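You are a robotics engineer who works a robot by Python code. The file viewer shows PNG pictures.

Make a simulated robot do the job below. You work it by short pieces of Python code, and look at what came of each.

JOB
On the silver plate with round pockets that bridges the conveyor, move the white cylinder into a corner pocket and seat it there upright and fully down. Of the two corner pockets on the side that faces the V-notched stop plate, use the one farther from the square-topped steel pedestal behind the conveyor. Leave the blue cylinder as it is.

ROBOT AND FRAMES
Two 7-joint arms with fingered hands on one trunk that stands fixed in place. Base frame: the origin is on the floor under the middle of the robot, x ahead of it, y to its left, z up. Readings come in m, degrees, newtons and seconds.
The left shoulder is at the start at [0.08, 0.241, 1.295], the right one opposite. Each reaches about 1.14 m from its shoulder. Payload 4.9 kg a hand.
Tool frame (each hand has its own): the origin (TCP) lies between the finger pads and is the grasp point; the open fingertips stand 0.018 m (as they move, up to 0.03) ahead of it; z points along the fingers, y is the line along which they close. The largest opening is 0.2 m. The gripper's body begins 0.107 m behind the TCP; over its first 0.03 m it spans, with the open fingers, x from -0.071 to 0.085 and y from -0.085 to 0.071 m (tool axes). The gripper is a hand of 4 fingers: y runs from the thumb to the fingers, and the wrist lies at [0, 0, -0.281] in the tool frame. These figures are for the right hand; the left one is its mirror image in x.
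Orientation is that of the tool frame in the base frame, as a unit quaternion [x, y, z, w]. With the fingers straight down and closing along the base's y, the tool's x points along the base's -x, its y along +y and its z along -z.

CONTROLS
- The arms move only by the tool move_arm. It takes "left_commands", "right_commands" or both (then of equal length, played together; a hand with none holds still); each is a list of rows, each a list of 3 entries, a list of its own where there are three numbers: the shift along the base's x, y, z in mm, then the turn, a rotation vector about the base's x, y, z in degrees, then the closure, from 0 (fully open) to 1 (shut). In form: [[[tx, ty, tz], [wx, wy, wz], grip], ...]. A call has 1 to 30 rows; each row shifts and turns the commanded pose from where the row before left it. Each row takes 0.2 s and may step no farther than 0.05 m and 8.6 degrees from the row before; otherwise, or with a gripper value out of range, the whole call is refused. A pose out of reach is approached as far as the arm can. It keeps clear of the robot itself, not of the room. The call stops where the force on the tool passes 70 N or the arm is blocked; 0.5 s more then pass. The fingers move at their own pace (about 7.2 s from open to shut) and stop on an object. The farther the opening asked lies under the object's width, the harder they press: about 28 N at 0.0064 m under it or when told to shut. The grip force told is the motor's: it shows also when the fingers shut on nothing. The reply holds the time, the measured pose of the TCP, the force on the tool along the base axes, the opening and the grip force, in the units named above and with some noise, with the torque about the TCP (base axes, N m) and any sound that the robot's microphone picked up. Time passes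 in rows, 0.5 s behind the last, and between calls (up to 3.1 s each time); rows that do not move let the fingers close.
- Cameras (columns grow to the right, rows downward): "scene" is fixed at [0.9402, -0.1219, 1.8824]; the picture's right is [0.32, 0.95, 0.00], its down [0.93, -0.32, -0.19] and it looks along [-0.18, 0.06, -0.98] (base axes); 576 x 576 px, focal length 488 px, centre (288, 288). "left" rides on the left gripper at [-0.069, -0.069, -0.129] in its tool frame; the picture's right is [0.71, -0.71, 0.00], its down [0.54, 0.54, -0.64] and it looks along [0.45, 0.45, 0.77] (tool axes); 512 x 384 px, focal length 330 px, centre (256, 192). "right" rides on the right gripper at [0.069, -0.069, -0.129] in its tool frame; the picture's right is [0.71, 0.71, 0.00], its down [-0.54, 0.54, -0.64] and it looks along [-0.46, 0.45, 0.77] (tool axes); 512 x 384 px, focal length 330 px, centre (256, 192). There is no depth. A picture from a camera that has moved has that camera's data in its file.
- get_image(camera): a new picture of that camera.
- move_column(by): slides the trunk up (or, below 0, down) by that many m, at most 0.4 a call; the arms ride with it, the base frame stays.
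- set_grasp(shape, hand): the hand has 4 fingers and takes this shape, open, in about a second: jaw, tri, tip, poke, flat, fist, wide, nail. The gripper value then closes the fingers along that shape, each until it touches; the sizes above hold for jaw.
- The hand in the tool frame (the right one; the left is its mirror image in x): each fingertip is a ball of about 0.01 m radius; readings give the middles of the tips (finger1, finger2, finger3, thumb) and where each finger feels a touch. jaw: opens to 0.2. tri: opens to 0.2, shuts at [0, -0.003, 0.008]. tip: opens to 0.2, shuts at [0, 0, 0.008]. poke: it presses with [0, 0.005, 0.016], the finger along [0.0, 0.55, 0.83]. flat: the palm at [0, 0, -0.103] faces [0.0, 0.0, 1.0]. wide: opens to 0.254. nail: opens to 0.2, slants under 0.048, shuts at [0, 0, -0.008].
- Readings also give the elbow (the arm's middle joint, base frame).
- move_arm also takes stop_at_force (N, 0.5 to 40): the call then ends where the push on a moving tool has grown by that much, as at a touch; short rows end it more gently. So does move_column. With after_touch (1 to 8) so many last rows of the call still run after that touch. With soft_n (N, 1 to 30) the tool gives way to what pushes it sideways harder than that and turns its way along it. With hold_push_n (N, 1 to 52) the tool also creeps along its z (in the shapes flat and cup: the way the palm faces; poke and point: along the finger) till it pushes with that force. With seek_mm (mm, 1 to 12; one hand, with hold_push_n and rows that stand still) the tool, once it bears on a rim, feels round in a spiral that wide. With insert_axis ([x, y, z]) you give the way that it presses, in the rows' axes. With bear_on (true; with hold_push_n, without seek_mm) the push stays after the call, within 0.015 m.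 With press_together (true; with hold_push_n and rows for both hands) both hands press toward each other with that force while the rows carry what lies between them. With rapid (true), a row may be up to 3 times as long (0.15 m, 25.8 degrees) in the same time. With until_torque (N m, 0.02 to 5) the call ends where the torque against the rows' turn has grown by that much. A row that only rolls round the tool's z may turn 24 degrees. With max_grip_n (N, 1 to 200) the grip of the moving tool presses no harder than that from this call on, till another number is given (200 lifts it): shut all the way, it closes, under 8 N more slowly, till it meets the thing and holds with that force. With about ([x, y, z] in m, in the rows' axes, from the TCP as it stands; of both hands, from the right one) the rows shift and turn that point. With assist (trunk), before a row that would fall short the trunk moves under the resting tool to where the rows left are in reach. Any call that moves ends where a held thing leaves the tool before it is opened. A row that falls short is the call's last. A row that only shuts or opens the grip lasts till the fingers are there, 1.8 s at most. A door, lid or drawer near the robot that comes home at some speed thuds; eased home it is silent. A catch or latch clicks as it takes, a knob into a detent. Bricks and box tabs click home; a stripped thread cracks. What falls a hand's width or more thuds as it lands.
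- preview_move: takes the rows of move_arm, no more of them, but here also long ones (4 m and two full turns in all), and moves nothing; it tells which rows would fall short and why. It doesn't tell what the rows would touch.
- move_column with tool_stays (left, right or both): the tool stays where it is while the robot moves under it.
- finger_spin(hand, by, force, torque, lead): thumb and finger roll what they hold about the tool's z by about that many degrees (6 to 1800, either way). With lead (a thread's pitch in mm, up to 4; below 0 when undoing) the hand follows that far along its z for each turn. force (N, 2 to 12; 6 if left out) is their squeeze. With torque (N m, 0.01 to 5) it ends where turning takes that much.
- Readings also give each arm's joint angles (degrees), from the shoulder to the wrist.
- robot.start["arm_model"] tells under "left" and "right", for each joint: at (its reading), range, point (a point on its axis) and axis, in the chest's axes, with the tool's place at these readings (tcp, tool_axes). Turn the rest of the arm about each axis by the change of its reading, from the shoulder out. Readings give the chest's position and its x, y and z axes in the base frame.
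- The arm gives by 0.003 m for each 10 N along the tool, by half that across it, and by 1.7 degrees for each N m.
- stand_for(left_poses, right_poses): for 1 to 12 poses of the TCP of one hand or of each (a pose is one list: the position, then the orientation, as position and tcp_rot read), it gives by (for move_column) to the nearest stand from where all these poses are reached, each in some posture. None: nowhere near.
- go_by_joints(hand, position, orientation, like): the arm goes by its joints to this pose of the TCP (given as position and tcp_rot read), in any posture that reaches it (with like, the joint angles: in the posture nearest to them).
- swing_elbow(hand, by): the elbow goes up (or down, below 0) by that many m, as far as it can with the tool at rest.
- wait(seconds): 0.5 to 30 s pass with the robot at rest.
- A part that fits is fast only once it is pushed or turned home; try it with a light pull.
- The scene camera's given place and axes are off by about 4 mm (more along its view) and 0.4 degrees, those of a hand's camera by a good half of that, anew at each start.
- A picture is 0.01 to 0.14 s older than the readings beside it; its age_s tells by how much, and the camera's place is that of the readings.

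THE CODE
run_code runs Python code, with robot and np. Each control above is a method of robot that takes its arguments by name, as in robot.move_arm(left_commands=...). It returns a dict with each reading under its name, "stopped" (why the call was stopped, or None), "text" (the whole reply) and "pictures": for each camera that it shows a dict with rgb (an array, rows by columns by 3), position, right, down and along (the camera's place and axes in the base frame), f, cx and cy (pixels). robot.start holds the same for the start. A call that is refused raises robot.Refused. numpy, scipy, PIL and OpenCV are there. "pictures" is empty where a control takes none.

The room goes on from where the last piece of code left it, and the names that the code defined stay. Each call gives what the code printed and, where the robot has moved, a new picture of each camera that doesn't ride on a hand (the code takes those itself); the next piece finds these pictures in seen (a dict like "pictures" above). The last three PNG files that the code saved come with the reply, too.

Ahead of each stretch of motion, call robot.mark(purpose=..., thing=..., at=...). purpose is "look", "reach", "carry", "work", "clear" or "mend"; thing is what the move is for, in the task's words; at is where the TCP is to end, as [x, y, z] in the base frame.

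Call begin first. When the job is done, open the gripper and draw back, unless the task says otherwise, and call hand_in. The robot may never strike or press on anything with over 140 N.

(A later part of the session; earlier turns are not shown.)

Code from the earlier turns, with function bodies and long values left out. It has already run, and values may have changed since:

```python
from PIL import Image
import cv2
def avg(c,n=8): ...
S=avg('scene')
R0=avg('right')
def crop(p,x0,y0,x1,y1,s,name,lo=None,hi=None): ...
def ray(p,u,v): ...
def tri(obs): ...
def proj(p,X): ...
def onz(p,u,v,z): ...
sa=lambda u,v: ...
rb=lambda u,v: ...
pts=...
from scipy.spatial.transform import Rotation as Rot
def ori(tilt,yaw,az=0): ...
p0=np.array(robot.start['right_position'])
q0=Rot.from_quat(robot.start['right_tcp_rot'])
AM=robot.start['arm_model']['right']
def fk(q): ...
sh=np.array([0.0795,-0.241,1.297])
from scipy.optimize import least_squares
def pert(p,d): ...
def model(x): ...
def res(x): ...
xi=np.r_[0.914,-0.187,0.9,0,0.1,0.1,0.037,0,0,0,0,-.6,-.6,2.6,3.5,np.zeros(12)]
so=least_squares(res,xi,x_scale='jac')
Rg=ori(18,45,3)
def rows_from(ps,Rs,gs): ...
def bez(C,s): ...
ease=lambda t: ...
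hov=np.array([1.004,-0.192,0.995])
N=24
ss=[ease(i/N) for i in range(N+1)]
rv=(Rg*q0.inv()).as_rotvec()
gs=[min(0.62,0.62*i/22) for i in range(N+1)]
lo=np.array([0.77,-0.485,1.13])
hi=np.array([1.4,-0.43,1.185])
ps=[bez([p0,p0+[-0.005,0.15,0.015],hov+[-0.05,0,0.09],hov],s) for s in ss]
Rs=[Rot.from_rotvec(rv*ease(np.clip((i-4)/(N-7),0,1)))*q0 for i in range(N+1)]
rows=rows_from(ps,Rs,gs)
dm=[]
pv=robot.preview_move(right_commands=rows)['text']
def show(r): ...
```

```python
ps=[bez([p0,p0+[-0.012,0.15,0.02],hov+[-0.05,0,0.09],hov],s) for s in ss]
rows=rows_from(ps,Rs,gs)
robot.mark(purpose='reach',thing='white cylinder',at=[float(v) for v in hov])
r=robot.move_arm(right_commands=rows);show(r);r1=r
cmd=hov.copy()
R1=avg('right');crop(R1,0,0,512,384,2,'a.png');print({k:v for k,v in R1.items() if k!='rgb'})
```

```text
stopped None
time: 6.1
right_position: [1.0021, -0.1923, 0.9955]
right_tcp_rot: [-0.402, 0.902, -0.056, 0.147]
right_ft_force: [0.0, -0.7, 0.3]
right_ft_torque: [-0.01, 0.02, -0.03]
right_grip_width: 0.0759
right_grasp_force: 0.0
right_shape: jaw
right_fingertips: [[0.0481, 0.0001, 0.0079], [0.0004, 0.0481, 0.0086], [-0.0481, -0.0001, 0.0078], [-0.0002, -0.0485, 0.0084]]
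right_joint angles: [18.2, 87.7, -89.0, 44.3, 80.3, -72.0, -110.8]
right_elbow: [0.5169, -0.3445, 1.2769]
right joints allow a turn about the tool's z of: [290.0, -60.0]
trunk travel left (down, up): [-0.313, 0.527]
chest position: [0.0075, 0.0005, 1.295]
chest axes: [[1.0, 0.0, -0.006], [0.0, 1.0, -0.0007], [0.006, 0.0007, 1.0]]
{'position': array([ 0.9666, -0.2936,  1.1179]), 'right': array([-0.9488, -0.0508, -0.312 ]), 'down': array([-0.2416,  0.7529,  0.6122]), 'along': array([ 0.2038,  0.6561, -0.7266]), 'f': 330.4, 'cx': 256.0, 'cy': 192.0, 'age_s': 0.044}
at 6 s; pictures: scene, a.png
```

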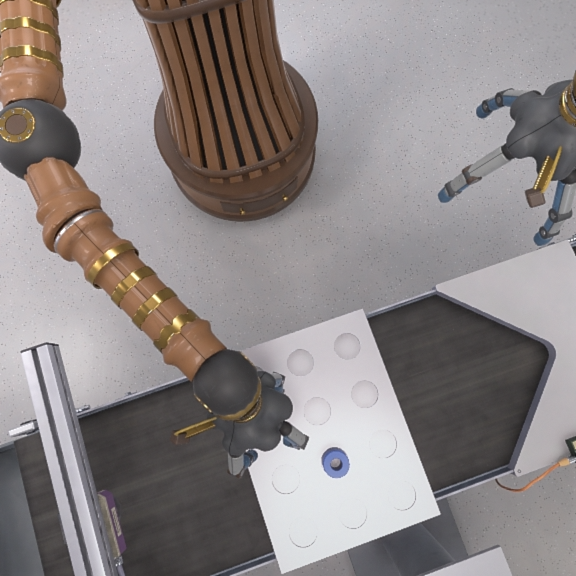

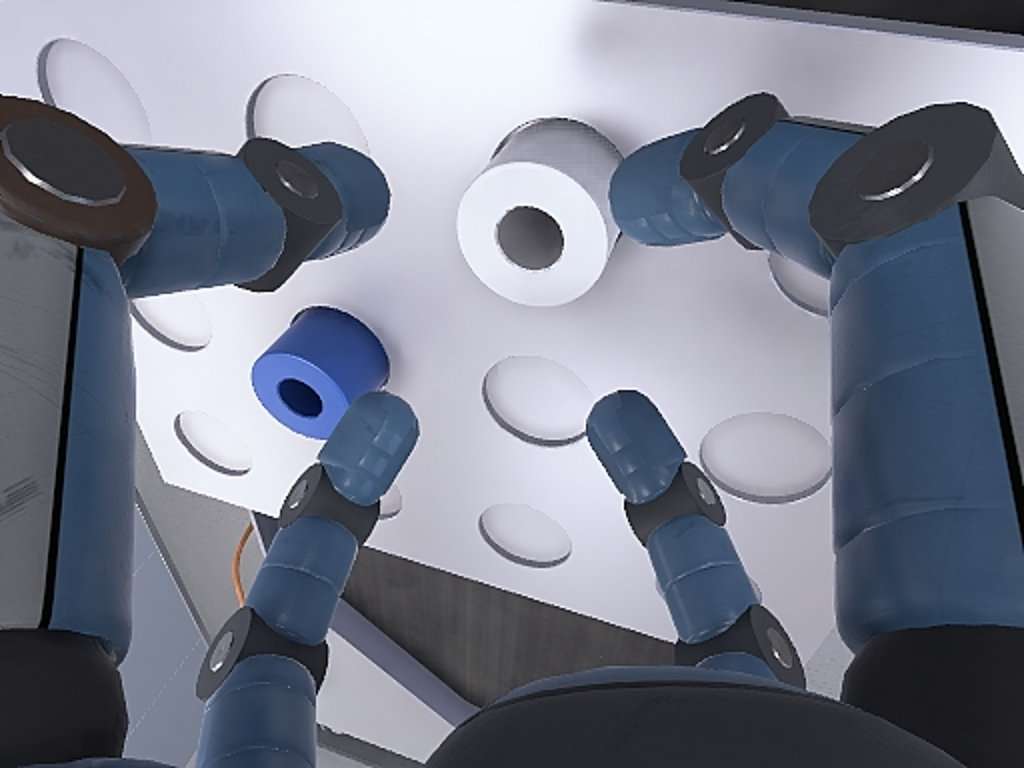

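```python
from scipy.ndimage import map_coordinates,gaussian_filter
def circ(c,r,n=72,ax=None):
    t=np.arange(n)*2*np.pi/n;Pp=np.stack([r*np.cos(t),r*np.sin(t),0*t],1)
    if ax is not None:Pp=Rot.from_rotvec([ax[0],ax[1],0]).apply(Pp)
    return np.asarray(c)+Pp
def edges(p,g,c,r,pol,w=3,thr=3,mask=None,ax=None):
    uv=proj(p,circ(c,r,72,ax));tg=np.roll(uv,-1,0)-np.roll(uv,1,0);nm=np.stack([tg[:,1],-tg[:,0]],1);nm/=np.linalg.norm(nm,axis=1)[:,None]
    if ((uv-uv.mean(0))*nm).sum()<0:nm=-nm
    s=np.arange(-w,w+.01,.1);out=[]
    for a,n in zip(uv,nm):
        if not(4<a[0]<g.shape[1]-4 and 4<a[1]<g.shape[0]-4):continue
        if mask is not None and mask[int(a[1]),int(a[0])]:continue
        f=lambda s:map_coordinates(g,[a[1]+s*n[1]-.5,a[0]+s*n[0]-.5],order=1)
        d=(f(s+.6)-f(s-.6));d=np.abs(d) if pol==0 else d*pol
        k=d.argmax()
        if d[k]>thr and 2<k<len(s)-3:
            m=(np.abs(s-s[k])<1.2);ww=np.clip(d-0.5*d[k],0,None)*m
            out.append(a+n*(ww@s)/ww.sum())
    return np.array(out).reshape(-1,2)
def cres(p,uv,c,r,ax=None):
    n=np.array([0,0,1.]) if ax is None else Rot.from_rotvec([ax[0],ax[1],0]).apply([0,0,1.])
    def rad(uv):
        d=p['along']+np.outer((uv[:,0]-p['cx'])/p['f'],p['right'])+np.outer((uv[:,1]-p['cy'])/p['f'],p['down'])
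        X=p['position']+d*(((c-p['position'])@n)/(d@n))[:,None];return np.linalg.norm(X-c,axis=1)
    a=rad(uv);gx=(rad(uv+[.1,0])-a)*10;gy=(rad(uv+[0,.1])-a)*10
    return (a-r)/np.hypot(gx,gy)
def mount(p,d):
    B=np.stack([p['right'],p['down'],p['along']],1);return pert(p,np.r_[B@d[:3],B@d[3:6]])
pts1={'white':(533,235),'blue':(299,396),'p11':(540,401),'p12':(525,535),'p01':(766,457),'p32':(212,442)}
def grid(x,i,j,dz=0):
    c,s=np.cos(x[3]),np.sin(x[3]);return np.array([x[0]+(c*i-s*j)*x[4],x[1]+(s*i+c*j)*x[4],x[2]+dz])
def cen(x,k):
    if k[0]=='p':return grid(x,int(k[1]),int(k[2]))
    if k[0]=='w':return grid(x,1,0,x[5])+[x[6],x[7],0]
    return grid(x,2,1,x[5])+[x[8],x[9],0]
def cams(x):return {'S':pert(S,x[13:19]),'R0':pert(mount(R0,x[19:25]),x[25:31]),'R1':pert(mount(R1,x[19:25]),x[31:37])}
def prior(x):return np.r_[x[6:10]/.001,x[13:16]/.004,x[16:19]/np.radians(.4),x[19:22]/.002,x[22:25]/np.radians(.25),x[25:28]/.0004,x[28:31]/.001,x[31:34]/.0004,x[34:37]/.001,(x[10:13]-[.027,.025,.01])/.003]
def res1(x):
    C=cams(x);r=[]
    for k,(u,v) in pts.items():
        if k[0]!='c':r+=list((proj(C['S'],cen(x,k))-sa(*u))/.3)+list((proj(C['R0'],cen(x,k))-rb(*v))/.5)
    for k,u in pts1.items():r+=list((proj(C['R1'],cen(x,k))-np.array(u)/2-[0,1.5])/1.5)
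    return np.r_[r,prior(x)]
x=least_squares(res1,np.r_[.908,-.194,.905,0,.099,.036,0,0,0,0,.027,.025,.01,np.zeros(24)],x_scale='jac').x;print(x[:13])
def fmask(p):
    a=p['rgb'];m=(a[...,0]<125).astype(np.uint8);m=cv2.morphologyEx(m,cv2.MORPH_OPEN,np.ones((7,7),np.uint8));return cv2.dilate(m,np.ones((11,11),np.uint8))>0
IM={'S':S,'R0':R0,'R1':R1}
pk=['p%d%d'%(i,j) for i in range(4) for j in range(3) if (i,j) not in((1,0),(2,1))]
for w in (4,2.5,2):
    C=cams(x);E=[]
    for n,p in IM.items():
        g=p['rgb'].mean(2);m=fmask(p)
        for k in pk:E.append((n,k,10,edges(C[n],g,cen(x,k),x[10],1,w,4,m)))
        E.append((n,'w',12,edges(C[n],g,cen(x,'w'),x[12],1,w,20)))
        E.append((n,'w',11,edges(C[n],g,cen(x,'w'),x[11],-1,w,6)))
    E=[e for e in E if len(e[3])>8]
    def res2(x):
        C=cams(x);return np.r_[np.concatenate([(cres(C[n],uv,cen(x,k),x[ri])-(x[37] if (n=='S' and k[0]=='p') else 0))/(1.0 if n=='S' else .6) for n,k,ri,uv in E]),prior(x)]
    if len(x)==37:x=np.r_[x,0]
    so=least_squares(res2,x,x_scale='jac',loss='soft_l1');x=so.x;print(x[:13],so.cost,len(so.fun))
print(x[13:]);print(np.sqrt(np.diag(np.linalg.inv(so.jac.T@so.jac)))[:13]);print(cen(x,'w'),cen(x,'p02'))
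def overlay(p,cam,cs,name,s=2,box=None):
    a=cv2.resize(np.clip(p['rgb'],0,255).astype(np.uint8),None,fx=s,fy=s,interpolation=cv2.INTER_CUBIC)
    for Pp,col in cs:
        for u in proj(cam,Pp):cv2.circle(a,(int(u[0]*s),int(u[1]*s)),1,col,-1)
    if box:a=a[box[1]*s:box[3]*s,box[0]*s:box[2]*s]
    Image.fromarray(a).save(name)
C=cams(x)
tipsW=np.array(r1['right_position'])+Rot.from_quat(r1['right_tcp_rot']).apply(r1['right_fingertips'])
def ball(cam,c,r=.01):
    d=c-cam['position'];d/=np.linalg.norm(d);a=np.cross(d,[0,0,1]);a/=np.linalg.norm(a);b=np.cross(d,a);t=np.arange(36)*np.pi/18
    return c+r*(np.outer(np.cos(t),a)+np.outer(np.sin(t),b))
cs=[(circ(grid(x,i,j),x[10],36),(255,0,0)) for i in range(4) for j in range(3)]+[(circ(cen(x,k),x[ri],36),(0,200,0)) for k in 'wb' for ri in(11,12)]
overlay(R1,C['R1'],cs+[(ball(C['R1'],t),(255,255,0)) for t in tipsW],'a.png',3,(60,20,460,320))
```

```text
[ 0.913  -0.1915  0.9038  0.002   0.0995  0.0355 -0.0003 -0.0002 -0.0007
 -0.0002  0.027   0.025   0.01  ]
[ 0.9144 -0.1896  0.8996  0.0033  0.1004  0.0354 -0.0002 -0.0001 -0.
  0.      0.0268  0.0248  0.0109] 145.60899160845977 1955
[ 0.9144 -0.1897  0.8996  0.0033  0.1004  0.0354 -0.0002 -0.     -0.
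 -0.      0.0268  0.0248  0.011 ] 114.39016480946847 1958
[ 0.9144 -0.1897  0.8996  0.0033  0.1004  0.0354 -0.0002 -0.     -0.
  0.      0.0268  0.0248  0.011 ] 108.70419344376825 1958
[ 0.0016 -0.0014  0.0094 -0.002   0.0002 -0.0006 -0.0003  0.0015  0.0022
  0.004   0.0025  0.0022  0.0001 -0.     -0.0001 -0.0001 -0.0004  0.0002
 -0.0001  0.0001  0.     -0.0003  0.0005 -0.0003  0.2987]
[0.0011 0.0016 0.0032 0.0031 0.0003 0.0003 0.0002 0.0002 0.001  0.001
 0.0001 0.0001 0.0001]
[ 1.0146 -0.1894  0.935 ] [0.9137 0.0112 0.8996]
at 6 s; pictures: a.png
```

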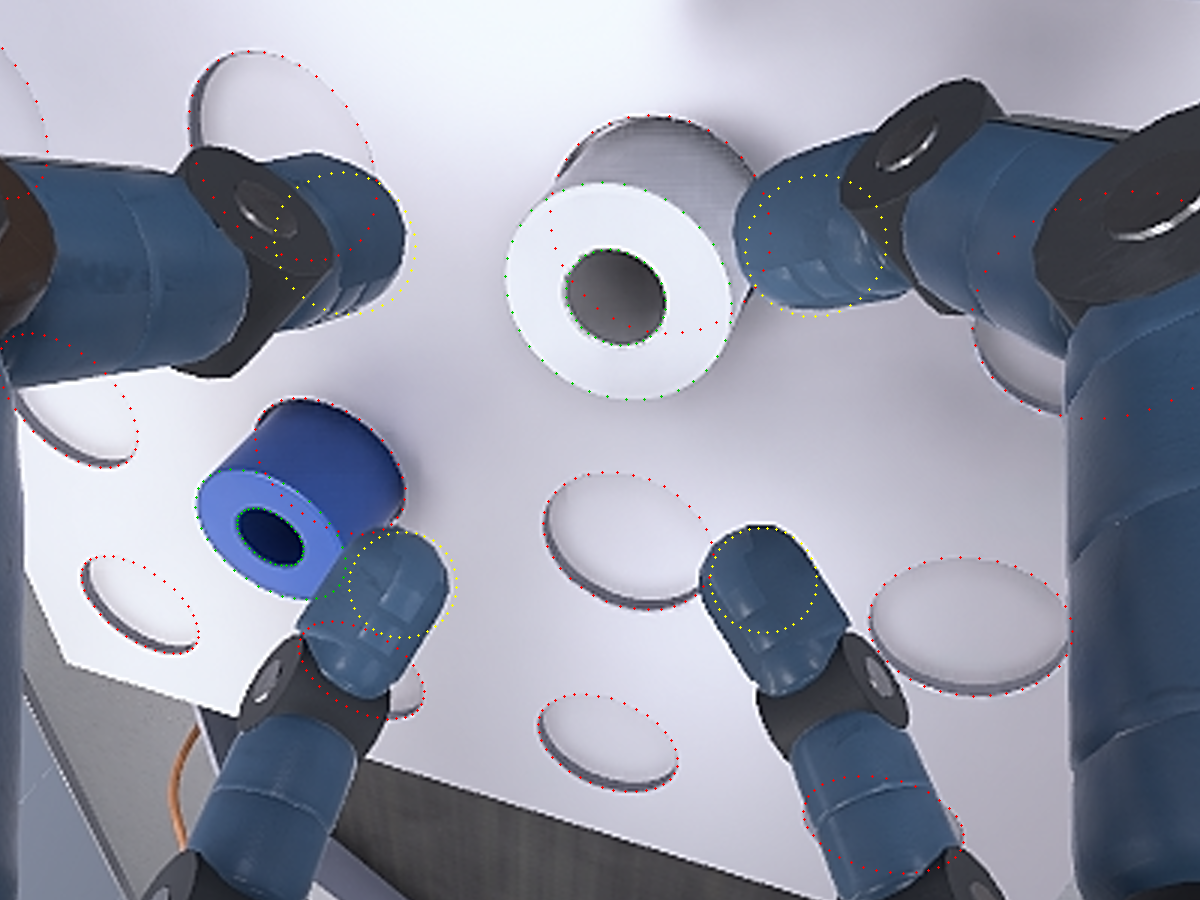

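```python
tipsT=np.array([[.048,0,.008],[0,.048,.008],[-.048,0,.008],[0,-.048,.008]])
Bt=np.array([[1,1,0],[-.5417,.5417,-.6428],[-.4545,.4545,.766]]);Bt/=np.linalg.norm(Bt,axis=1)[:,None]
def toolR(p):return Rot.from_matrix(np.stack([p['right'],p['down'],p['along']],1)@Bt)
print(toolR(R1).as_quat(),toolR(R1).inv().apply(R1['position']-r1['right_position']),toolR(R0).inv().apply(R0['position']-p0))
tipsW=np.array(r1['right_position'])+toolR(R1).apply(tipsT)
g=R1['rgb'].mean(2);TE=[]
for t,tt in zip(tipsW,tipsT):
    c=proj(C['R1'],t);dirT=np.r_[-tt[:2]/.048*.6,.8];dd=proj(C['R1'],t+toolR(R1).apply(dirT)*.005)-c;a0=np.arctan2(dd[1],dd[0]);o=[]
    for a in a0+np.radians(np.arange(-60,61,10)):
        n=np.array([np.cos(a),np.sin(a)]);s=np.arange(8,34,.1)
        f=lambda s:map_coordinates(g,[c[1]+s*n[1]-.5,c[0]+s*n[0]-.5],order=1)
        d=f(s+.6)-f(s-.6)
        if d.max()>40:o.append(c+n*s[d.argmax()])
    TE.append(np.array(o))
def tres(cam,rb_):return np.concatenate([[np.linalg.norm(np.cross(t-cam['position'],ray(cam,*u)))-rb_ for u in e] for t,e in zip(tipsW,TE)])
for pp in (1,0.0001):
    def res3(x):return np.r_[res2(x),tres(mount(R1,x[19:25]),x[38])/.0008,(x[38]-.01)/.0005,(x[4]-.1)/pp]
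    so=least_squares(res3,np.r_[x[:38],.01],x_scale='jac',loss='soft_l1',f_scale=2);x=so.x
    print(x[:13],so.cost,x[13:25],x[38]);print(np.sqrt(np.diag(np.linalg.inv(so.jac.T@so.jac)))[:6]);print(cen(x,'w'),cen(x,'p02'))
C=cams(x)
for k in ('p11','p12','p01','p20'):
    uv=edges(C['R1'],g,cen(x,k)-[0,0,.0035],x[10],-1,2.5,30,fmask(R1))
    ds=np.arange(.001,.008,.0001);print(k,len(uv),ds[np.argmin([np.median(np.abs(cres(C['R1'],uv,cen(x,k)-[0,0,d],x[10]))) for d in ds])])
cs=[(circ(grid(x,i,j),x[10],36),(255,0,0)) for i in range(4) for j in range(3)]+[(circ(cen(x,k),x[ri],36),(0,200,0)) for k in 'wb' for ri in(11,12)]
overlay(R1,C['R1'],cs+[(ball(C['R1'],t),(255,255,0)) for t in tipsW],'a.png',3,(60,20,460,320))
```

```text
[-0.4023  0.9018 -0.0556  0.1479] [ 0.0705 -0.0696 -0.1292] [ 0.0695 -0.0703 -0.1294]
[ 0.9135 -0.1876  0.8981  0.0026  0.1     0.0354 -0.0003 -0.0001 -0.
  0.      0.0267  0.0247  0.0109] 128.47555568496685 [ 0.001  -0.0009  0.0041 -0.0007  0.0006 -0.0013  0.0018  0.002   0.0054
  0.0044  0.0023  0.0027] 0.01048293910763865
[0.0006 0.0009 0.0014 0.002  0.0002 0.0003]
[ 1.0132 -0.1875  0.9335] [0.913  0.0125 0.8981]
[ 0.9135 -0.1876  0.8982  0.0026  0.1     0.0354 -0.0003 -0.0001 -0.
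 -0.      0.0267  0.0247  0.0109] 128.47882964358072 [ 0.001  -0.001   0.004  -0.0007  0.0006 -0.0013  0.0018  0.002   0.0054
  0.0045  0.0023  0.0027] 0.010482047155480182
[0.0006 0.0008 0.0013 0.002  0.0001 0.0003]
[ 1.0132 -0.1875  0.9336] [0.913  0.0124 0.8982]
p11 30 0.004700000000000002
p12 34 0.004500000000000001
p01 23 0.004700000000000002
p20 14 0.005300000000000002
at 6 s; pictures: a.png
```

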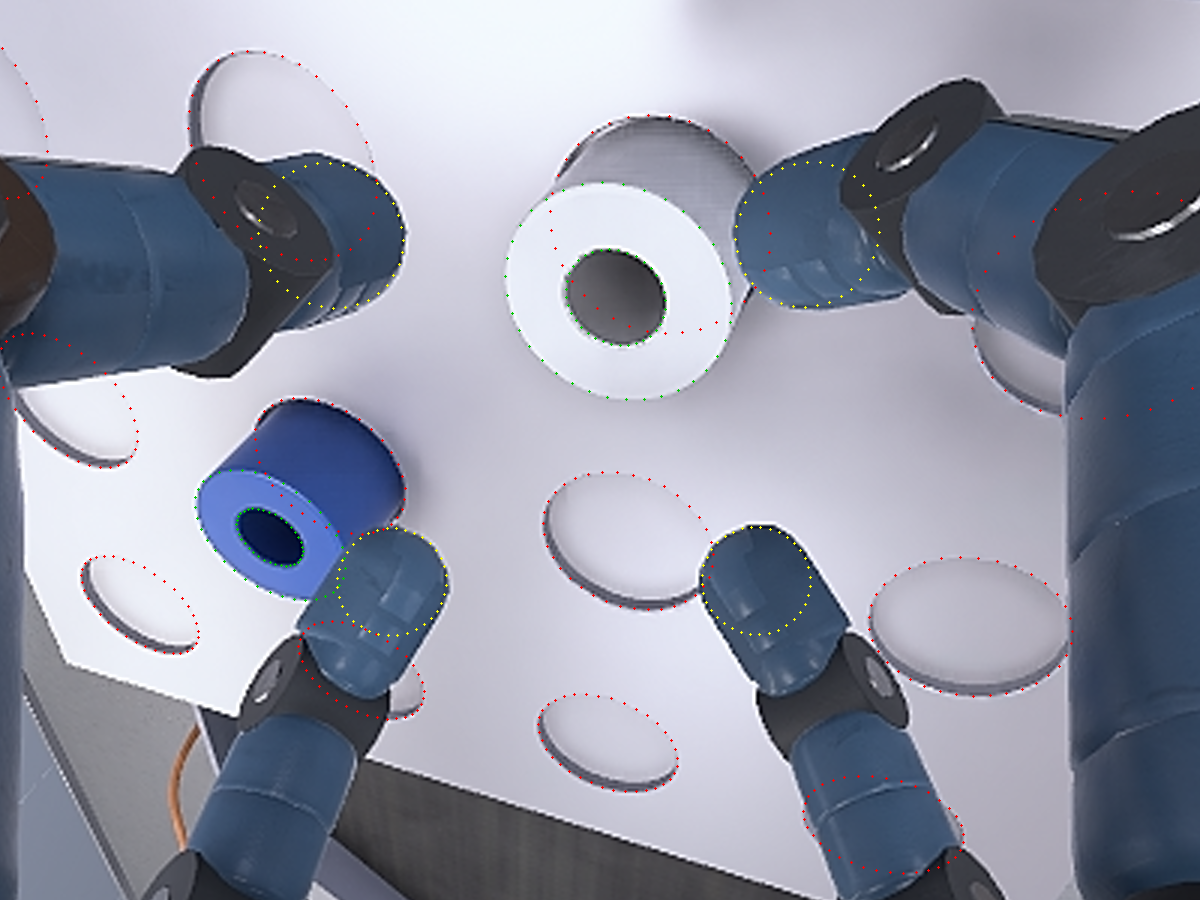

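```python
camT=np.array([0.0693,-0.0693,-0.129])
def tcp_of(p):return p['position']-toolR(p).apply(camT)
L=[robot.get_image(camera='right')['pictures']['right'] for i in range(5)]
print([tcp_of(p) for p in L],tcp_of(R1))
now=np.mean([tcp_of(p) for p in L]+[r1['right_position']]*2,0)
goal=np.array([1.0132,-0.1878,0.8987+0.0232])-Rg.apply([0,0,.008]);print(now,goal)
d=goal-now;N=10
ps=[bez([cmd,cmd+[d[0],d[1],d[2]*.25],cmd+[d[0],d[1],d[2]*.5],cmd+d],ease(i/N)) for i in range(N+1)]
rows=rows_from(ps,[Rg]*(N+1),np.linspace(.62,.665,N+1))
pv=robot.preview_move(right_commands=rows)['text'];print(pv)
if pv.startswith('every'):
    robot.mark(purpose='reach',thing='white cylinder',at=[float(v) for v in goal])
    r=robot.move_arm(right_commands=rows,stop_at_force=6);show(r);r2=r;cmd=cmd+d
    R2=avg('right');print(tcp_of(R2));overlay(R2,mount(R2,x[19:25]),cs,'a.png',2)
```

```text
[array([ 1.0015, -0.1933,  0.9955]), array([ 1.0015, -0.1933,  0.9955]), array([ 1.0015, -0.1933,  0.9955]), array([ 1.0015, -0.1933,  0.9955]), array([ 1.0015, -0.1933,  0.9955])] [ 1.0015 -0.1933  0.9955]
[ 1.0017 -0.193   0.9955] [ 1.0107 -0.1879  0.9295]
every row is in reach
right fingertips at the last pose, as now bent (base frame): [[0.984, -0.222, 0.911], [0.98, -0.155, 0.911], [1.045, -0.151, 0.932], [1.048, -0.219, 0.932]]
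stopped None
time: 9.9
right_position: [1.0133, -0.1882, 0.9301]
right_tcp_rot: [-0.402, 0.902, -0.056, 0.147]
right_ft_force: [-0.4, 0.5, 0.1]
right_ft_torque: [0.02, -0.01, -0.05]
right_grip_width: 0.0655
right_grasp_force: 0.1
right_shape: jaw
right_fingertips: [[0.0441, 0.0, 0.0082], [0.0002, 0.0431, 0.0084], [-0.0435, -0.0002, 0.0091], [0.0003, -0.0429, 0.008]]
right_joint angles: [13.8, 82.9, -88.1, 35.2, 78.2, -67.8, -115.1]
right_elbow: [0.5221, -0.3082, 1.2396]
right joints allow a turn about the tool's z of: [290.0, -50.0]
trunk travel left (down, up): [-0.313, 0.527]
chest position: [0.0076, 0.0007, 1.295]
chest axes: [[1.0, 0.0, -0.0061], [0.0, 1.0, -0.0009], [0.0061, 0.0009, 1.0]]
[ 1.0128 -0.1884  0.9292]
at 10 s; pictures: scene, a.png
```

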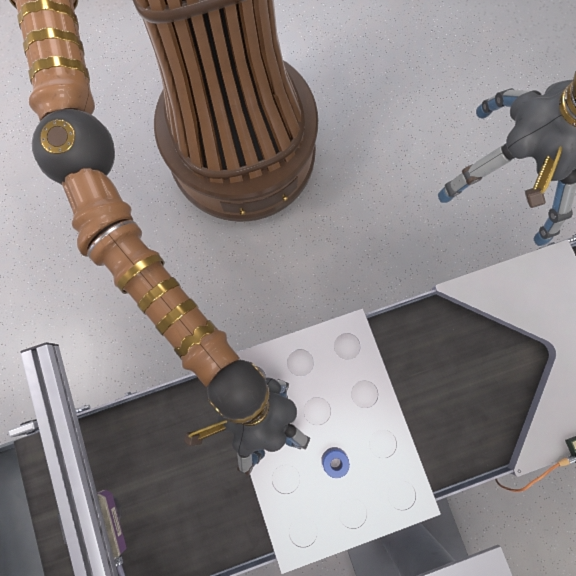

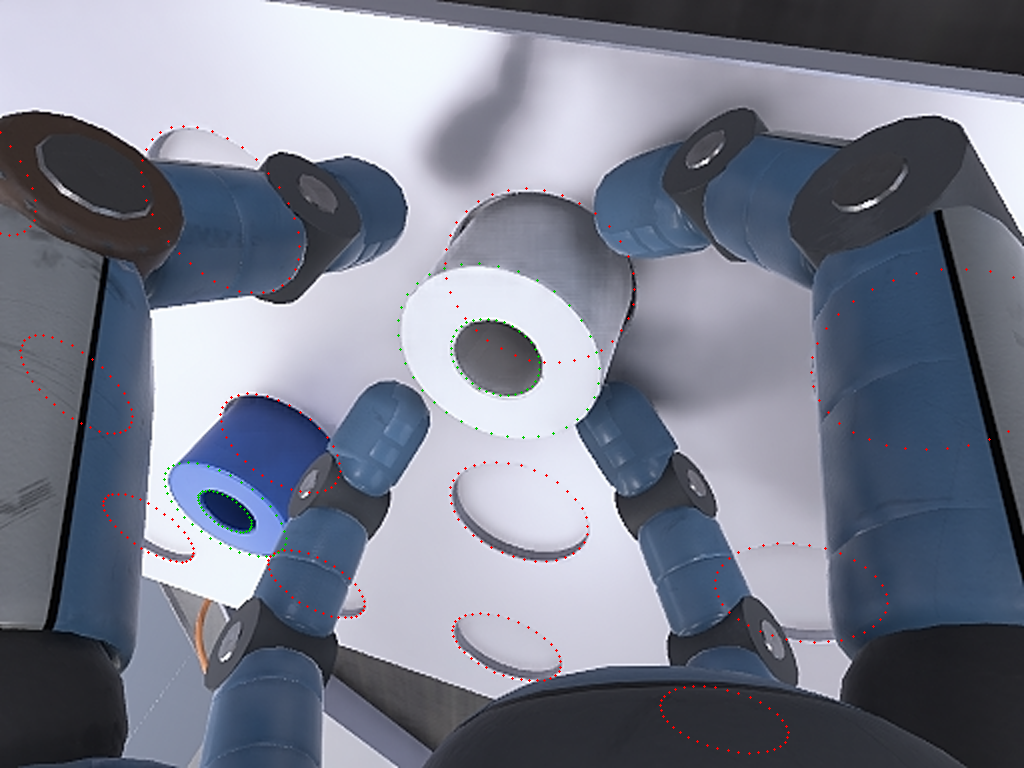

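```python
def locate(p,use_white=None,keys=pk,ws=(4,2.5,2)):
    c0=mount(p,x[19:25]);g=p['rgb'].mean(2);m=fmask(p);dd=np.zeros(6)
    for w in ws:
        c=pert(c0,dd);E_=[(cen(x,k),x[10],edges(c,g,cen(x,k),x[10],1,w,4,m)) for k in keys]
        if use_white is not None:E_+=[(use_white,x[12],edges(c,g,use_white,x[12],1,w,20)),(use_white,x[11],edges(c,g,use_white,x[11],-1,w,6))]
        E_=[e for e in E_ if len(e[2])>8]
        so=least_squares(lambda d:np.r_[np.concatenate([cres(pert(c0,d),uv,cc,rr)/.6 for cc,rr,uv in E_]),d[:3]/.003,d[3:]/.002],dd,x_scale='jac',loss='soft_l1');dd=so.x
    print('locate',dd,so.cost,len(so.fun));return dd,pert(c0,dd)
dd2,c2=locate(R2,cen(x,'w'))
t2=tcp_of(R2)+dd2[:3];T=t2+toolR(R2).apply(tipsT*[.035/.048,.035/.048,1]);print(t2,T-cen(x,'w'),T.mean(0)-cen(x,'w'))
```

```text
locate [ 0.0004 -0.001   0.0007  0.001  -0.0005  0.0008] 43.53092105505564 333
[ 1.0132 -0.1894  0.9299] [[-0.0197 -0.0278 -0.019 ]
 [-0.0223  0.0216 -0.019 ]
 [ 0.0246  0.0241 -0.0036]
 [ 0.0273 -0.0253 -0.0036]] [ 0.0025 -0.0018 -0.0113]
at 10 s; pictures: none, as the robot has not moved
```

```python
d=np.array([-.0025,.0015,-.0006]);cmd=cmd+d
robot.mark(purpose='reach',thing='white cylinder',at=[float(v) for v in cmd])
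Z=[0,0,0]
rows=[[list(d*500),Z,.68],[list(d*500),Z,.70],[Z,Z,1.0],[Z,Z,1.0]]
r=robot.move_arm(right_commands=rows,max_grip_n=9);show(r);r3=r
R3=avg('right');print(tcp_of(R3));dd3,c3=locate(R3);overlay(R3,c3,cs,'a.png',2)
```

```text
stopped None
time: 11.8
right_position: [1.0096, -0.1859, 0.9291]
right_tcp_rot: [-0.402, 0.902, -0.056, 0.147]
right_ft_force: [1.0, -0.6, -0.1]
right_mean force: [0.9, -0.53, 0.26]
right_ft_torque: [-0.04, -0.02, 0.03]
right_grip_width: 0.0471
right_grasp_force: 8.4
right_shape: jaw
right_fingertips: [[0.0345, -0.0002, 0.0086], [-0.0005, 0.0327, 0.0083], [-0.0307, 0.0, 0.0076], [0.0, -0.0325, 0.0085]]
right_touch: [[0.0261, -0.0003, 0.0109], [0.0012, 0.0257, 0.0087], [-0.024, 0.0012, 0.0067], [0.0001, -0.0258, 0.0064]]
right_joint angles: [14.7, 82.8, -88.3, 37.3, 77.8, -68.0, -113.8]
right_elbow: [0.5204, -0.3113, 1.2415]
right joints allow a turn about the tool's z of: [290.0, -50.0]
trunk travel left (down, up): [-0.313, 0.527]
chest position: [0.0077, 0.0007, 1.295]
chest axes: [[1.0, 0.0, -0.0062], [0.0, 1.0, -0.0008], [0.0062, 0.0008, 1.0]]
[ 1.009  -0.1876  0.9293]
locate [ 0.0011 -0.0003 -0.0003  0.0016  0.0023  0.0011] 26.509307183917393 192
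at 12 s; pictures: scene, a.png
```

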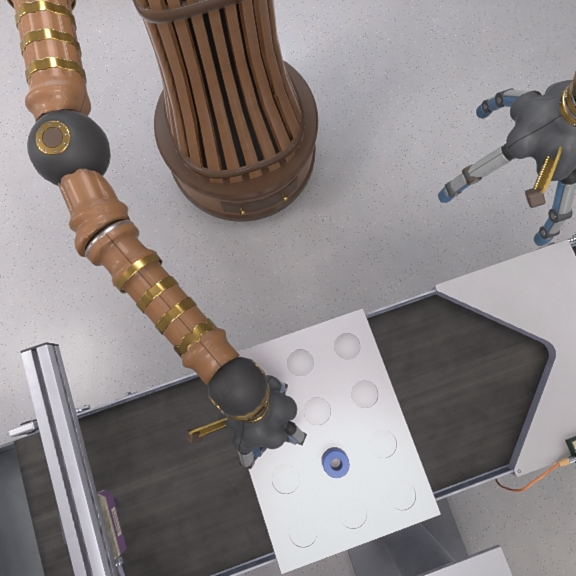

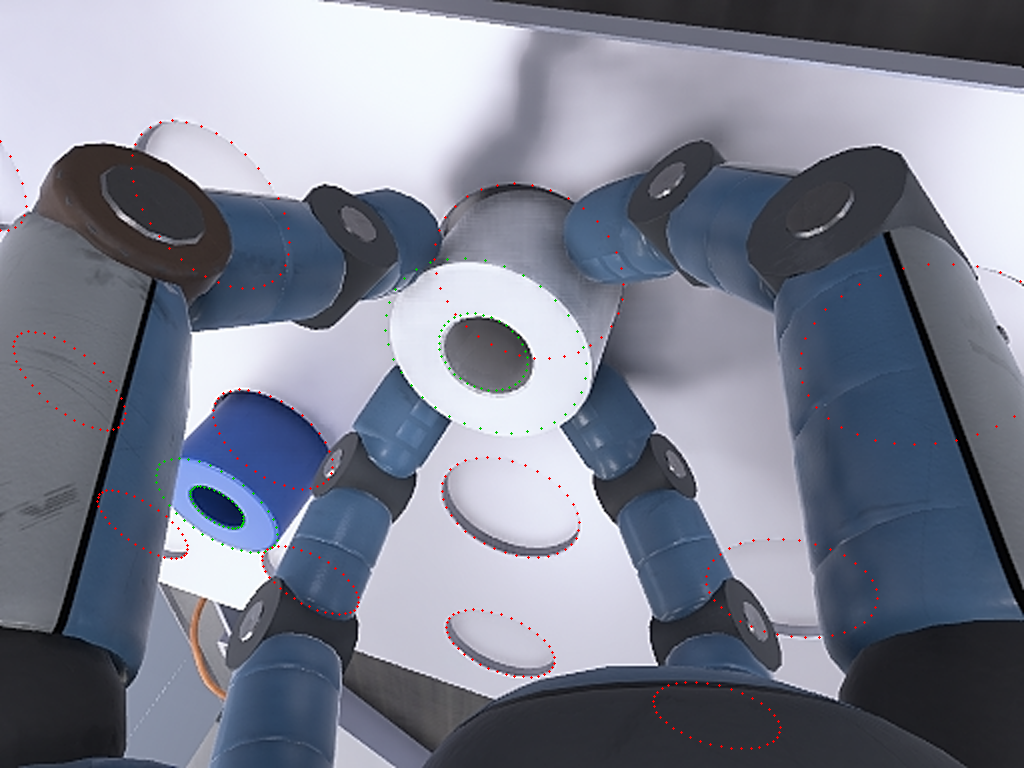

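```python
dl=grid(x,0,2)-grid(x,1,0);print(dl)
a=cmd.copy();cmd_grasp=cmd.copy();b=a+dl+[0,0,.02];N=20
ps=[bez([a,a+[0,0,.045],a+[0,0,.07],b+[0,0,.055],b+[0,0,.03],b],ease(i/N)) for i in range(N+1)]
print(np.array(ps[:6])-a)
rows=rows_from(ps,[Rg]*(N+1),[1.0]*(N+1))
pv=robot.preview_move(right_commands=rows)['text'];print(pv)
if pv.startswith('every'):
    robot.mark(purpose='carry',thing='white cylinder',at=[float(v) for v in b])
    r=robot.move_arm(right_commands=rows);show(r);r4=r;cmd=b
    R4=avg('right');print(tcp_of(R4));overlay(R4,mount(R4,x[19:25]),cs,'a.png',2);crop(R4,156,30,376,250,5,'b.png')
```

```text
[-0.1005  0.1998  0.    ]
[[ 0.      0.      0.    ]
 [-0.      0.      0.0016]
 [-0.      0.      0.0061]
 [-0.0002  0.0004  0.0129]
 [-0.001   0.0019  0.0212]
 [-0.003   0.0059  0.0302]]
every row is in reach
right fingertips at the last pose, as now bent (base frame): [[0.89, -0.011, 0.934], [0.888, 0.037, 0.934], [0.931, 0.037, 0.948], [0.935, -0.008, 0.948]]
stopped None
time: 16.8
right_position: [0.9089, 0.0137, 0.9476]
right_tcp_rot: [-0.402, 0.902, -0.056, 0.147]
right_ft_force: [0.5, -0.9, -1.6]
right_ft_torque: [-0.03, -0.03, 0.0]
right_grip_width: 0.0469
right_grasp_force: 9.2
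right_shape: jaw
right_fingertips: [[0.0345, -0.0002, 0.0086], [-0.0005, 0.0327, 0.0083], [-0.0307, 0.0, 0.0076], [0.0, -0.0325, 0.0085]]
right_touch: [[0.0271, 0.0012, 0.0084], [-0.0002, 0.0255, 0.0079], [-0.0238, -0.0001, 0.007], [-0.0006, -0.0265, 0.0068]]
right_joint angles: [11.3, 85.4, -92.8, 62.3, 73.0, -73.2, -84.1]
right_elbow: [0.5243, -0.2862, 1.2549]
right joints allow a turn about the tool's z of: [270.0, -80.0]
trunk travel left (down, up): [-0.313, 0.527]
chest position: [0.008, 0.0024, 1.294]
chest axes: [[1.0, 0.0, -0.006], [0.0, 1.0, -0.0014], [0.006, 0.0014, 1.0]]
[0.9096 0.0131 0.9488]
at 17 s; pictures: scene, a.png, b.png
```

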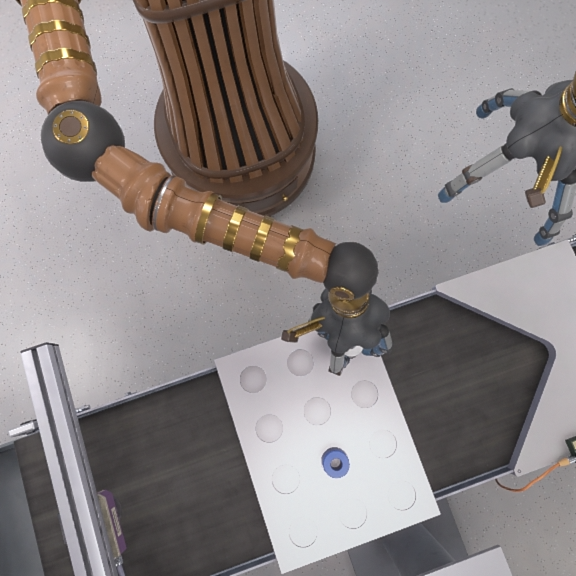

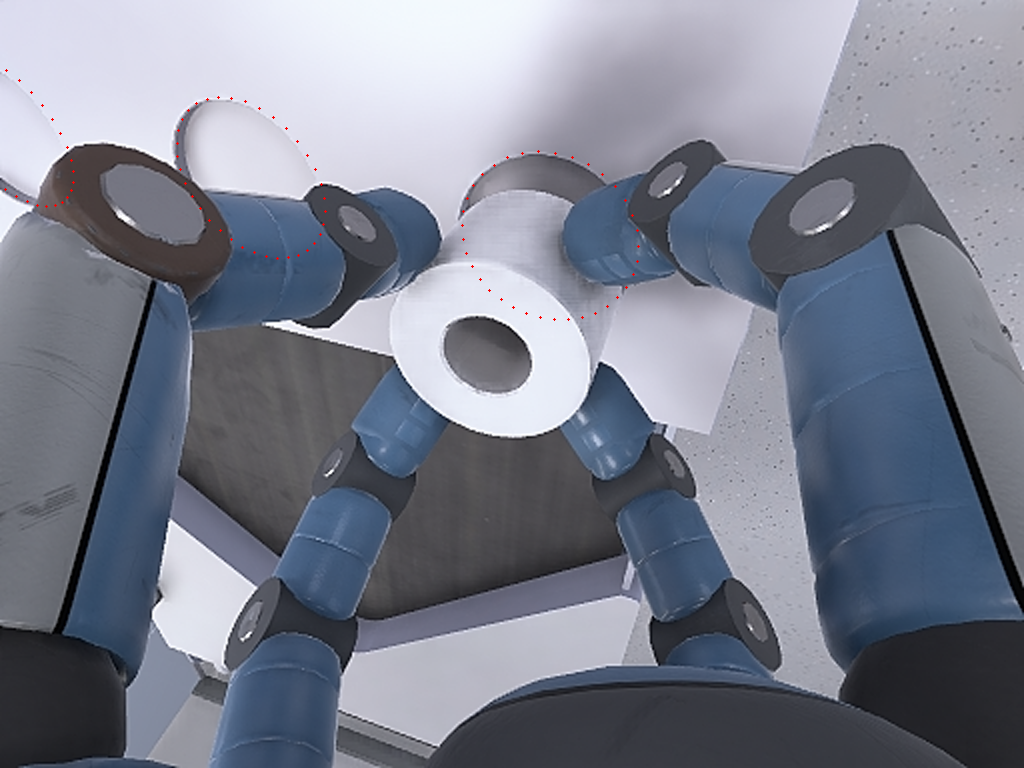

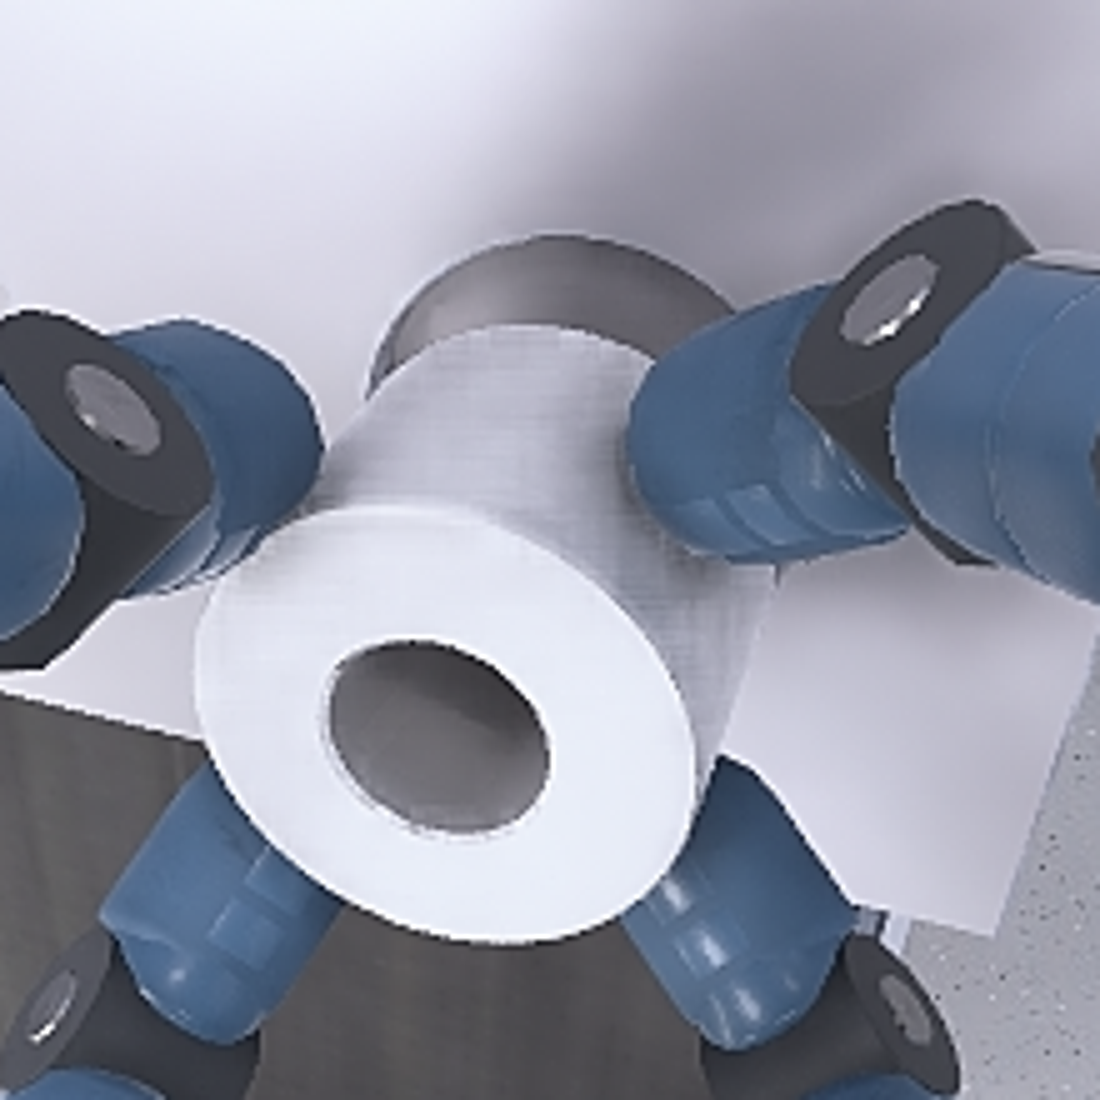

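```python
def locate2(p,keys,nomask=()):
    c0=mount(p,x[19:25]);g=p['rgb'].mean(2);a=p['rgb']
    m=((a[...,0]<95)).astype(np.uint8);m=cv2.morphologyEx(m,cv2.MORPH_OPEN,np.ones((9,9),np.uint8));m=cv2.dilate(m,np.ones((9,9),np.uint8))>0
    dd=np.zeros(6)
    for w in (4,2.5,2):
        c=pert(c0,dd);E_=[(cen(x,k),x[10],edges(c,g,cen(x,k),x[10],1,w,4,m)) for k in keys];E_=[e for e in E_ if len(e[2])>5]
        so=least_squares(lambda d:np.r_[np.concatenate([cres(pert(c0,d),uv,cc,rr)/.6 for cc,rr,uv in E_]),d[:3]/.002,d[3:]/.002],dd,x_scale='jac',loss='soft_l1');dd=so.x
    print('locate',dd,so.cost,[len(e[2]) for e in E_]);return dd,pert(c0,dd)
def fit_top(p,c,c0):
    g=p['rgb'].mean(2);v=np.r_[c0,0,0]
    for w in (6,3,2):
        e1=edges(c,g,v[:3],x[12],1,w,20,ax=v[3:]);e2=edges(c,g,v[:3],x[11],-1,w,6,ax=v[3:])
        so=least_squares(lambda v:np.r_[cres(c,e1,v[:3],x[12],v[3:]),cres(c,e2,v[:3],x[11],v[3:])]/.6,v,x_scale='jac',loss='soft_l1');v=so.x
    print('top',v[:3],'lean deg',np.degrees(v[3:]),so.cost,len(so.fun));return v
dd4,c4=locate2(R4,['p02','p12','p22'])
fit_top(R2,c2,cen(x,'w'));fit_top(R3,c3,cen(x,'w'))
v4=fit_top(R4,c4,cen(x,'w')+dl+[0,0,.019]);print(v4[:3]-cen(x,'p02'))
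nn=Rot.from_rotvec([v4[3],v4[4],0]).apply([0,0,1]);bot=v4[:3]-.04*nn;print('bottom',bot-cen(x,'p02'))
overlay(R4,c4,cs[:12]+[(circ(v4[:3],x[11],48,v4[3:]),(0,200,0)),(circ(bot,x[11],48,v4[3:]),(0,200,0))],'a.png',4,(76,30,376,250))
```

```text
locate [-0.0006 -0.0006 -0.001   0.0005 -0.      0.0003] 15.13413449268181 [31, 37, 17]
top [ 1.0133 -0.1874  0.9334] lean deg [-0.1195 -0.1168] 17.66150111974542 141
top [ 1.0119 -0.1868  0.9335] lean deg [ 0.6867 -1.1497] 17.944474904244306 141
top [0.9114 0.0135 0.9524] lean deg [ 0.9674 -0.6148] 23.929939830893304 142
[-0.0015  0.0011  0.0542]
bottom [-0.0011  0.0017  0.0142]
at 17 s; pictures: a.png
```

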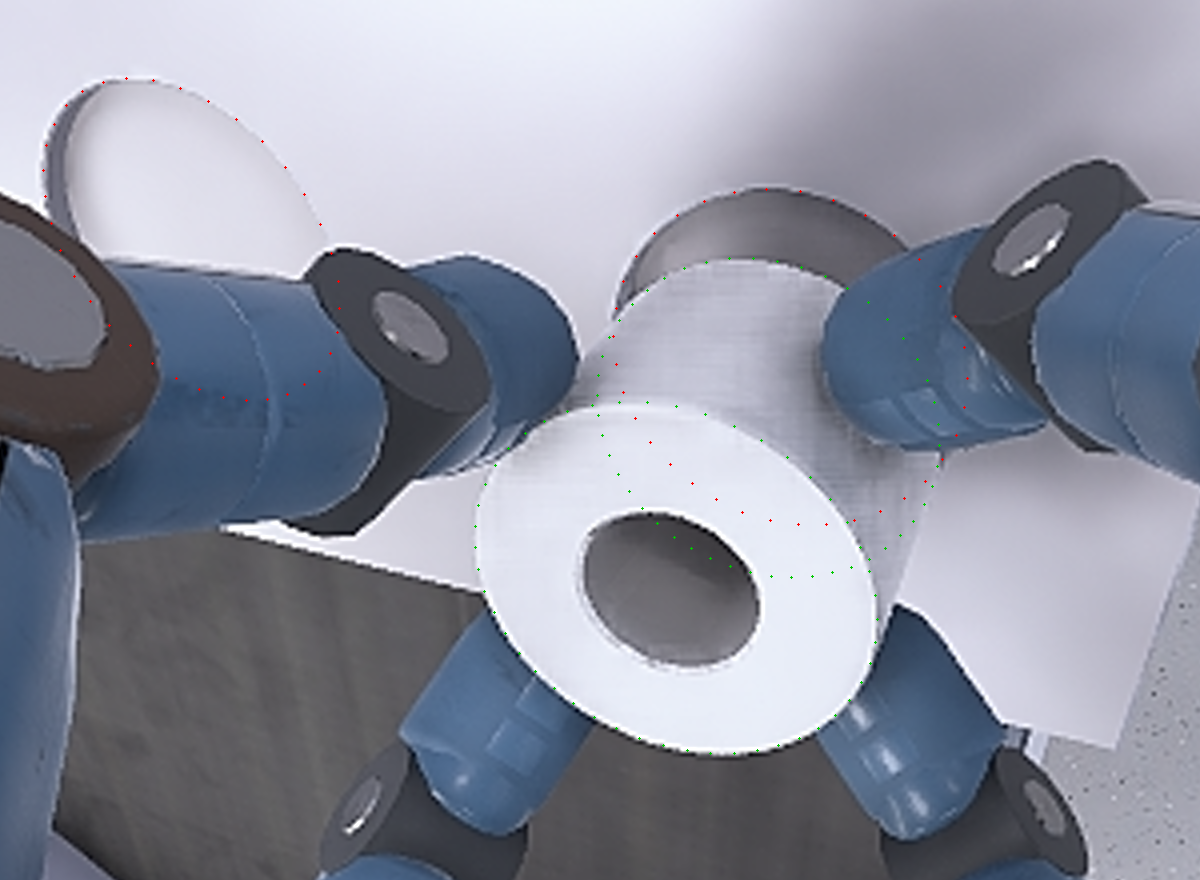

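```python
robot.mark(purpose='carry',thing='white cylinder',at=[float(v) for v in cmd+[.0011,-.0014,-.0195]])
rows=[[[.6,-.8,-3],Z,1.0],[[.5,-.6,-4],Z,1.0],[[0,0,-4],Z,1.0],[[0,0,-3],Z,1.0],[[0,0,-2],Z,1.0],[[0,0,-1.5],Z,1.0],[[0,0,-1.2],Z,1.0],[[0,0,-1],Z,1.0],[[0,0,-1],Z,1.0],[[0,0,-1],Z,1.0]]
r=robot.move_arm(right_commands=rows,stop_at_force=5);show(r);r5=r
R5=avg('right');print(tcp_of(R5))
dd5,c5=locate2(R5,['p02','p12','p22'])
v5=fit_top(R5,c5,v4[:3]+c5['position']-c4['position']);print(v5[:3]-cen(x,'p02'))
overlay(R5,c5,cs[:12]+[(circ(v5[:3],x[11],48,v5[3:]),(0,200,0))],'a.png',4,(76,30,376,250))
```

```text
stopped None
time: 19.1
right_position: [0.9104, 0.0136, 0.9296]
right_tcp_rot: [-0.402, 0.902, -0.056, 0.147]
right_ft_force: [1.0, 0.6, 2.4]
right_ft_torque: [-0.04, -0.02, 0.0]
right_grip_width: 0.0469
right_grasp_force: 9.0
right_shape: jaw
right_fingertips: [[0.0345, -0.0002, 0.0086], [-0.0005, 0.0327, 0.0083], [-0.0307, 0.0, 0.0076], [0.0, -0.0325, 0.0085]]
right_touch: [[0.0269, 0.0001, 0.0086], [0.001, 0.0249, 0.0089], [-0.0248, 0.0002, 0.0064], [0.0001, -0.0254, 0.0074]]
right_joint angles: [10.9, 83.8, -93.1, 61.2, 71.9, -72.1, -84.5]
right_elbow: [0.5232, -0.2849, 1.2443]
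right joints allow a turn about the tool's z of: [270.0, -80.0]
trunk travel left (down, up): [-0.313, 0.527]
chest position: [0.0076, 0.0025, 1.2941]
chest axes: [[1.0, 0.0001, -0.0057], [-0.0001, 1.0, -0.0015], [0.0057, 0.0015, 1.0]]
[0.9097 0.0135 0.9286]
locate [ 0.0008 -0.0019 -0.      0.0002  0.      0.0051] 12.63064945117478 [21, 26, 13]
top [0.9126 0.0128 0.9334] lean deg [ 0.6143 -0.4548] 19.731959613497665 141
[-0.0003  0.0004  0.0353]
at 19 s; pictures: scene, a.png
```

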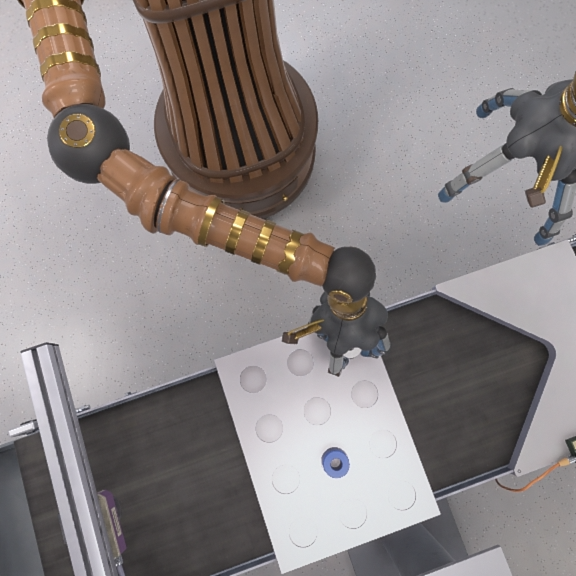

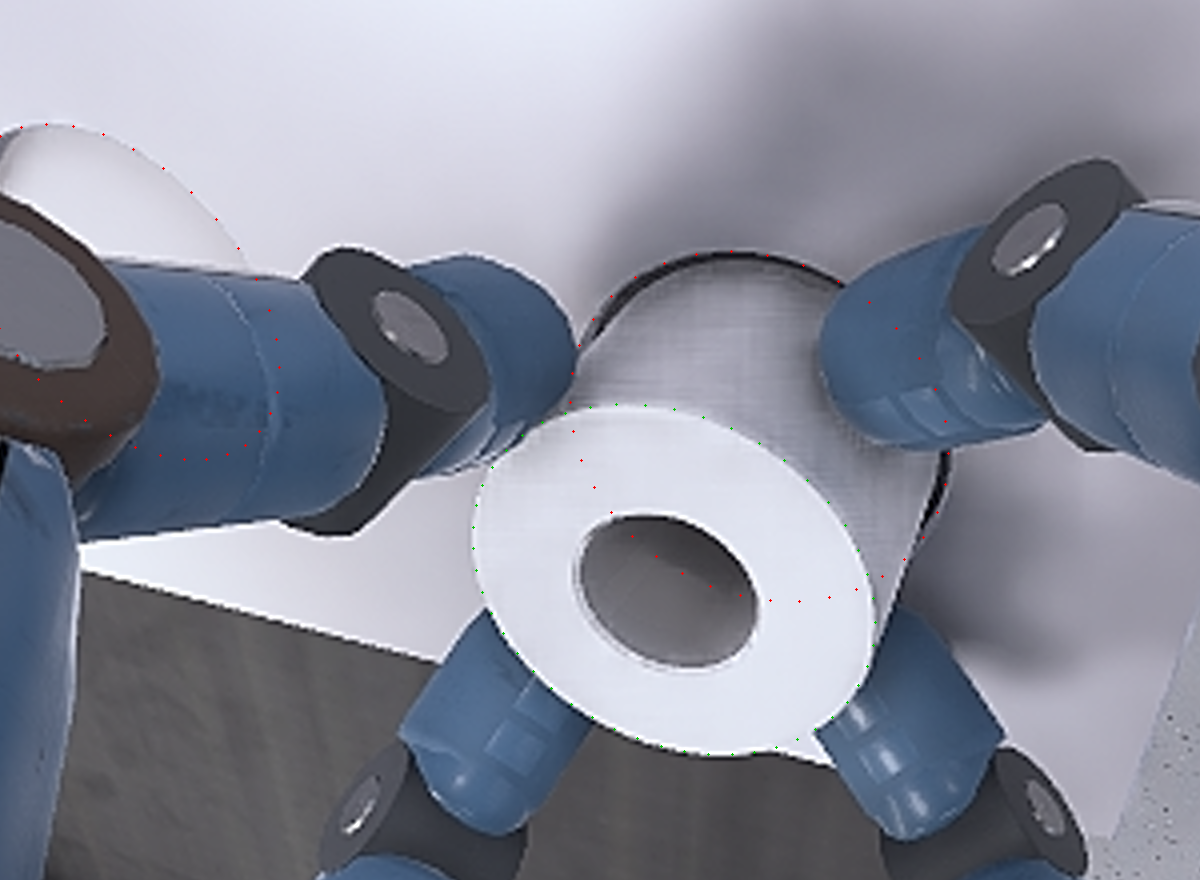

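```python
a=np.array(r5['right_position']);b=np.array([0.78,-0.10,1.12]);N=16
robot.mark(purpose='clear',thing='white cylinder',at=[float(v) for v in b])
ps=[bez([a,a+[0,0,.07],a+[-.005,0,.13],b+[.05,.05,-.01],b],ease(i/N)) for i in range(N+1)]
rows=[[Z,Z,.70],[[0,0,1.0],Z,.67],[[0,0,1.5],Z,.65]]+rows_from(ps,[Rg]*(N+1),np.clip(np.linspace(.65,.35,N+1),.55,1))
pv=robot.preview_move(right_commands=rows)['text'];print(pv)
if pv.startswith('every'):
    r=robot.move_arm(right_commands=rows);show(r)
    R6=avg('right');S6=avg('scene')
    tgt=cen(x,'p02')+[0,0,x[5]]
    dd6,c6=locate(R6,keys=[k for k in pk if k!='p02']+['p10'])
    v6=fit_top(R6,c6,tgt);print(v6[:3]-cen(x,'p02'))
    crop(R6,0,0,512,384,2,'a.png')
    overlay(S6,C['S'],[(circ(c_,x[11],24),(255,0,0)) for c_ in (tgt,cen(x,'b'))],'b.png',4,(200,296,456,576))
```

```text
every row is in reach
right fingertips at the last pose, as now bent (base frame): [[0.76, -0.126, 1.105], [0.758, -0.078, 1.105], [0.801, -0.078, 1.119], [0.805, -0.123, 1.12]]
stopped None
time: 24.2
right_position: [0.7816, -0.1027, 1.1196]
right_tcp_rot: [-0.402, 0.902, -0.055, 0.149]
right_ft_force: [0.8, -0.3, 0.6]
right_ft_torque: [-0.01, -0.01, 0.02]
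right_grip_width: 0.089
right_grasp_force: 0.0
right_shape: jaw
right_fingertips: [[0.0543, -0.0002, 0.0073], [-0.0002, 0.0545, 0.0078], [-0.0549, -0.0006, 0.0078], [-0.0004, -0.0547, 0.0082]]
right_joint angles: [34.7, 96.8, -84.3, 98.0, 81.5, -85.5, -74.2]
right_elbow: [0.4675, -0.4593, 1.3507]
right joints allow a turn about the tool's z of: [260.0, -90.0]
trunk travel left (down, up): [-0.313, 0.527]
chest position: [0.0076, -0.0006, 1.294]
chest axes: [[1.0, 0.0, -0.0055], [0.0, 1.0, -0.0007], [0.0055, 0.0007, 1.0]]
locate [ 0.0004  0.0002 -0.0012  0.0003 -0.0009 -0.0002] 8.464495955820398 126
top [0.9127 0.0115 0.9348] lean deg [0.3746 0.1289] 6.659790994473132 137
[-0.0002 -0.0009  0.0366]
at 24 s; pictures: scene, a.png, b.png
```

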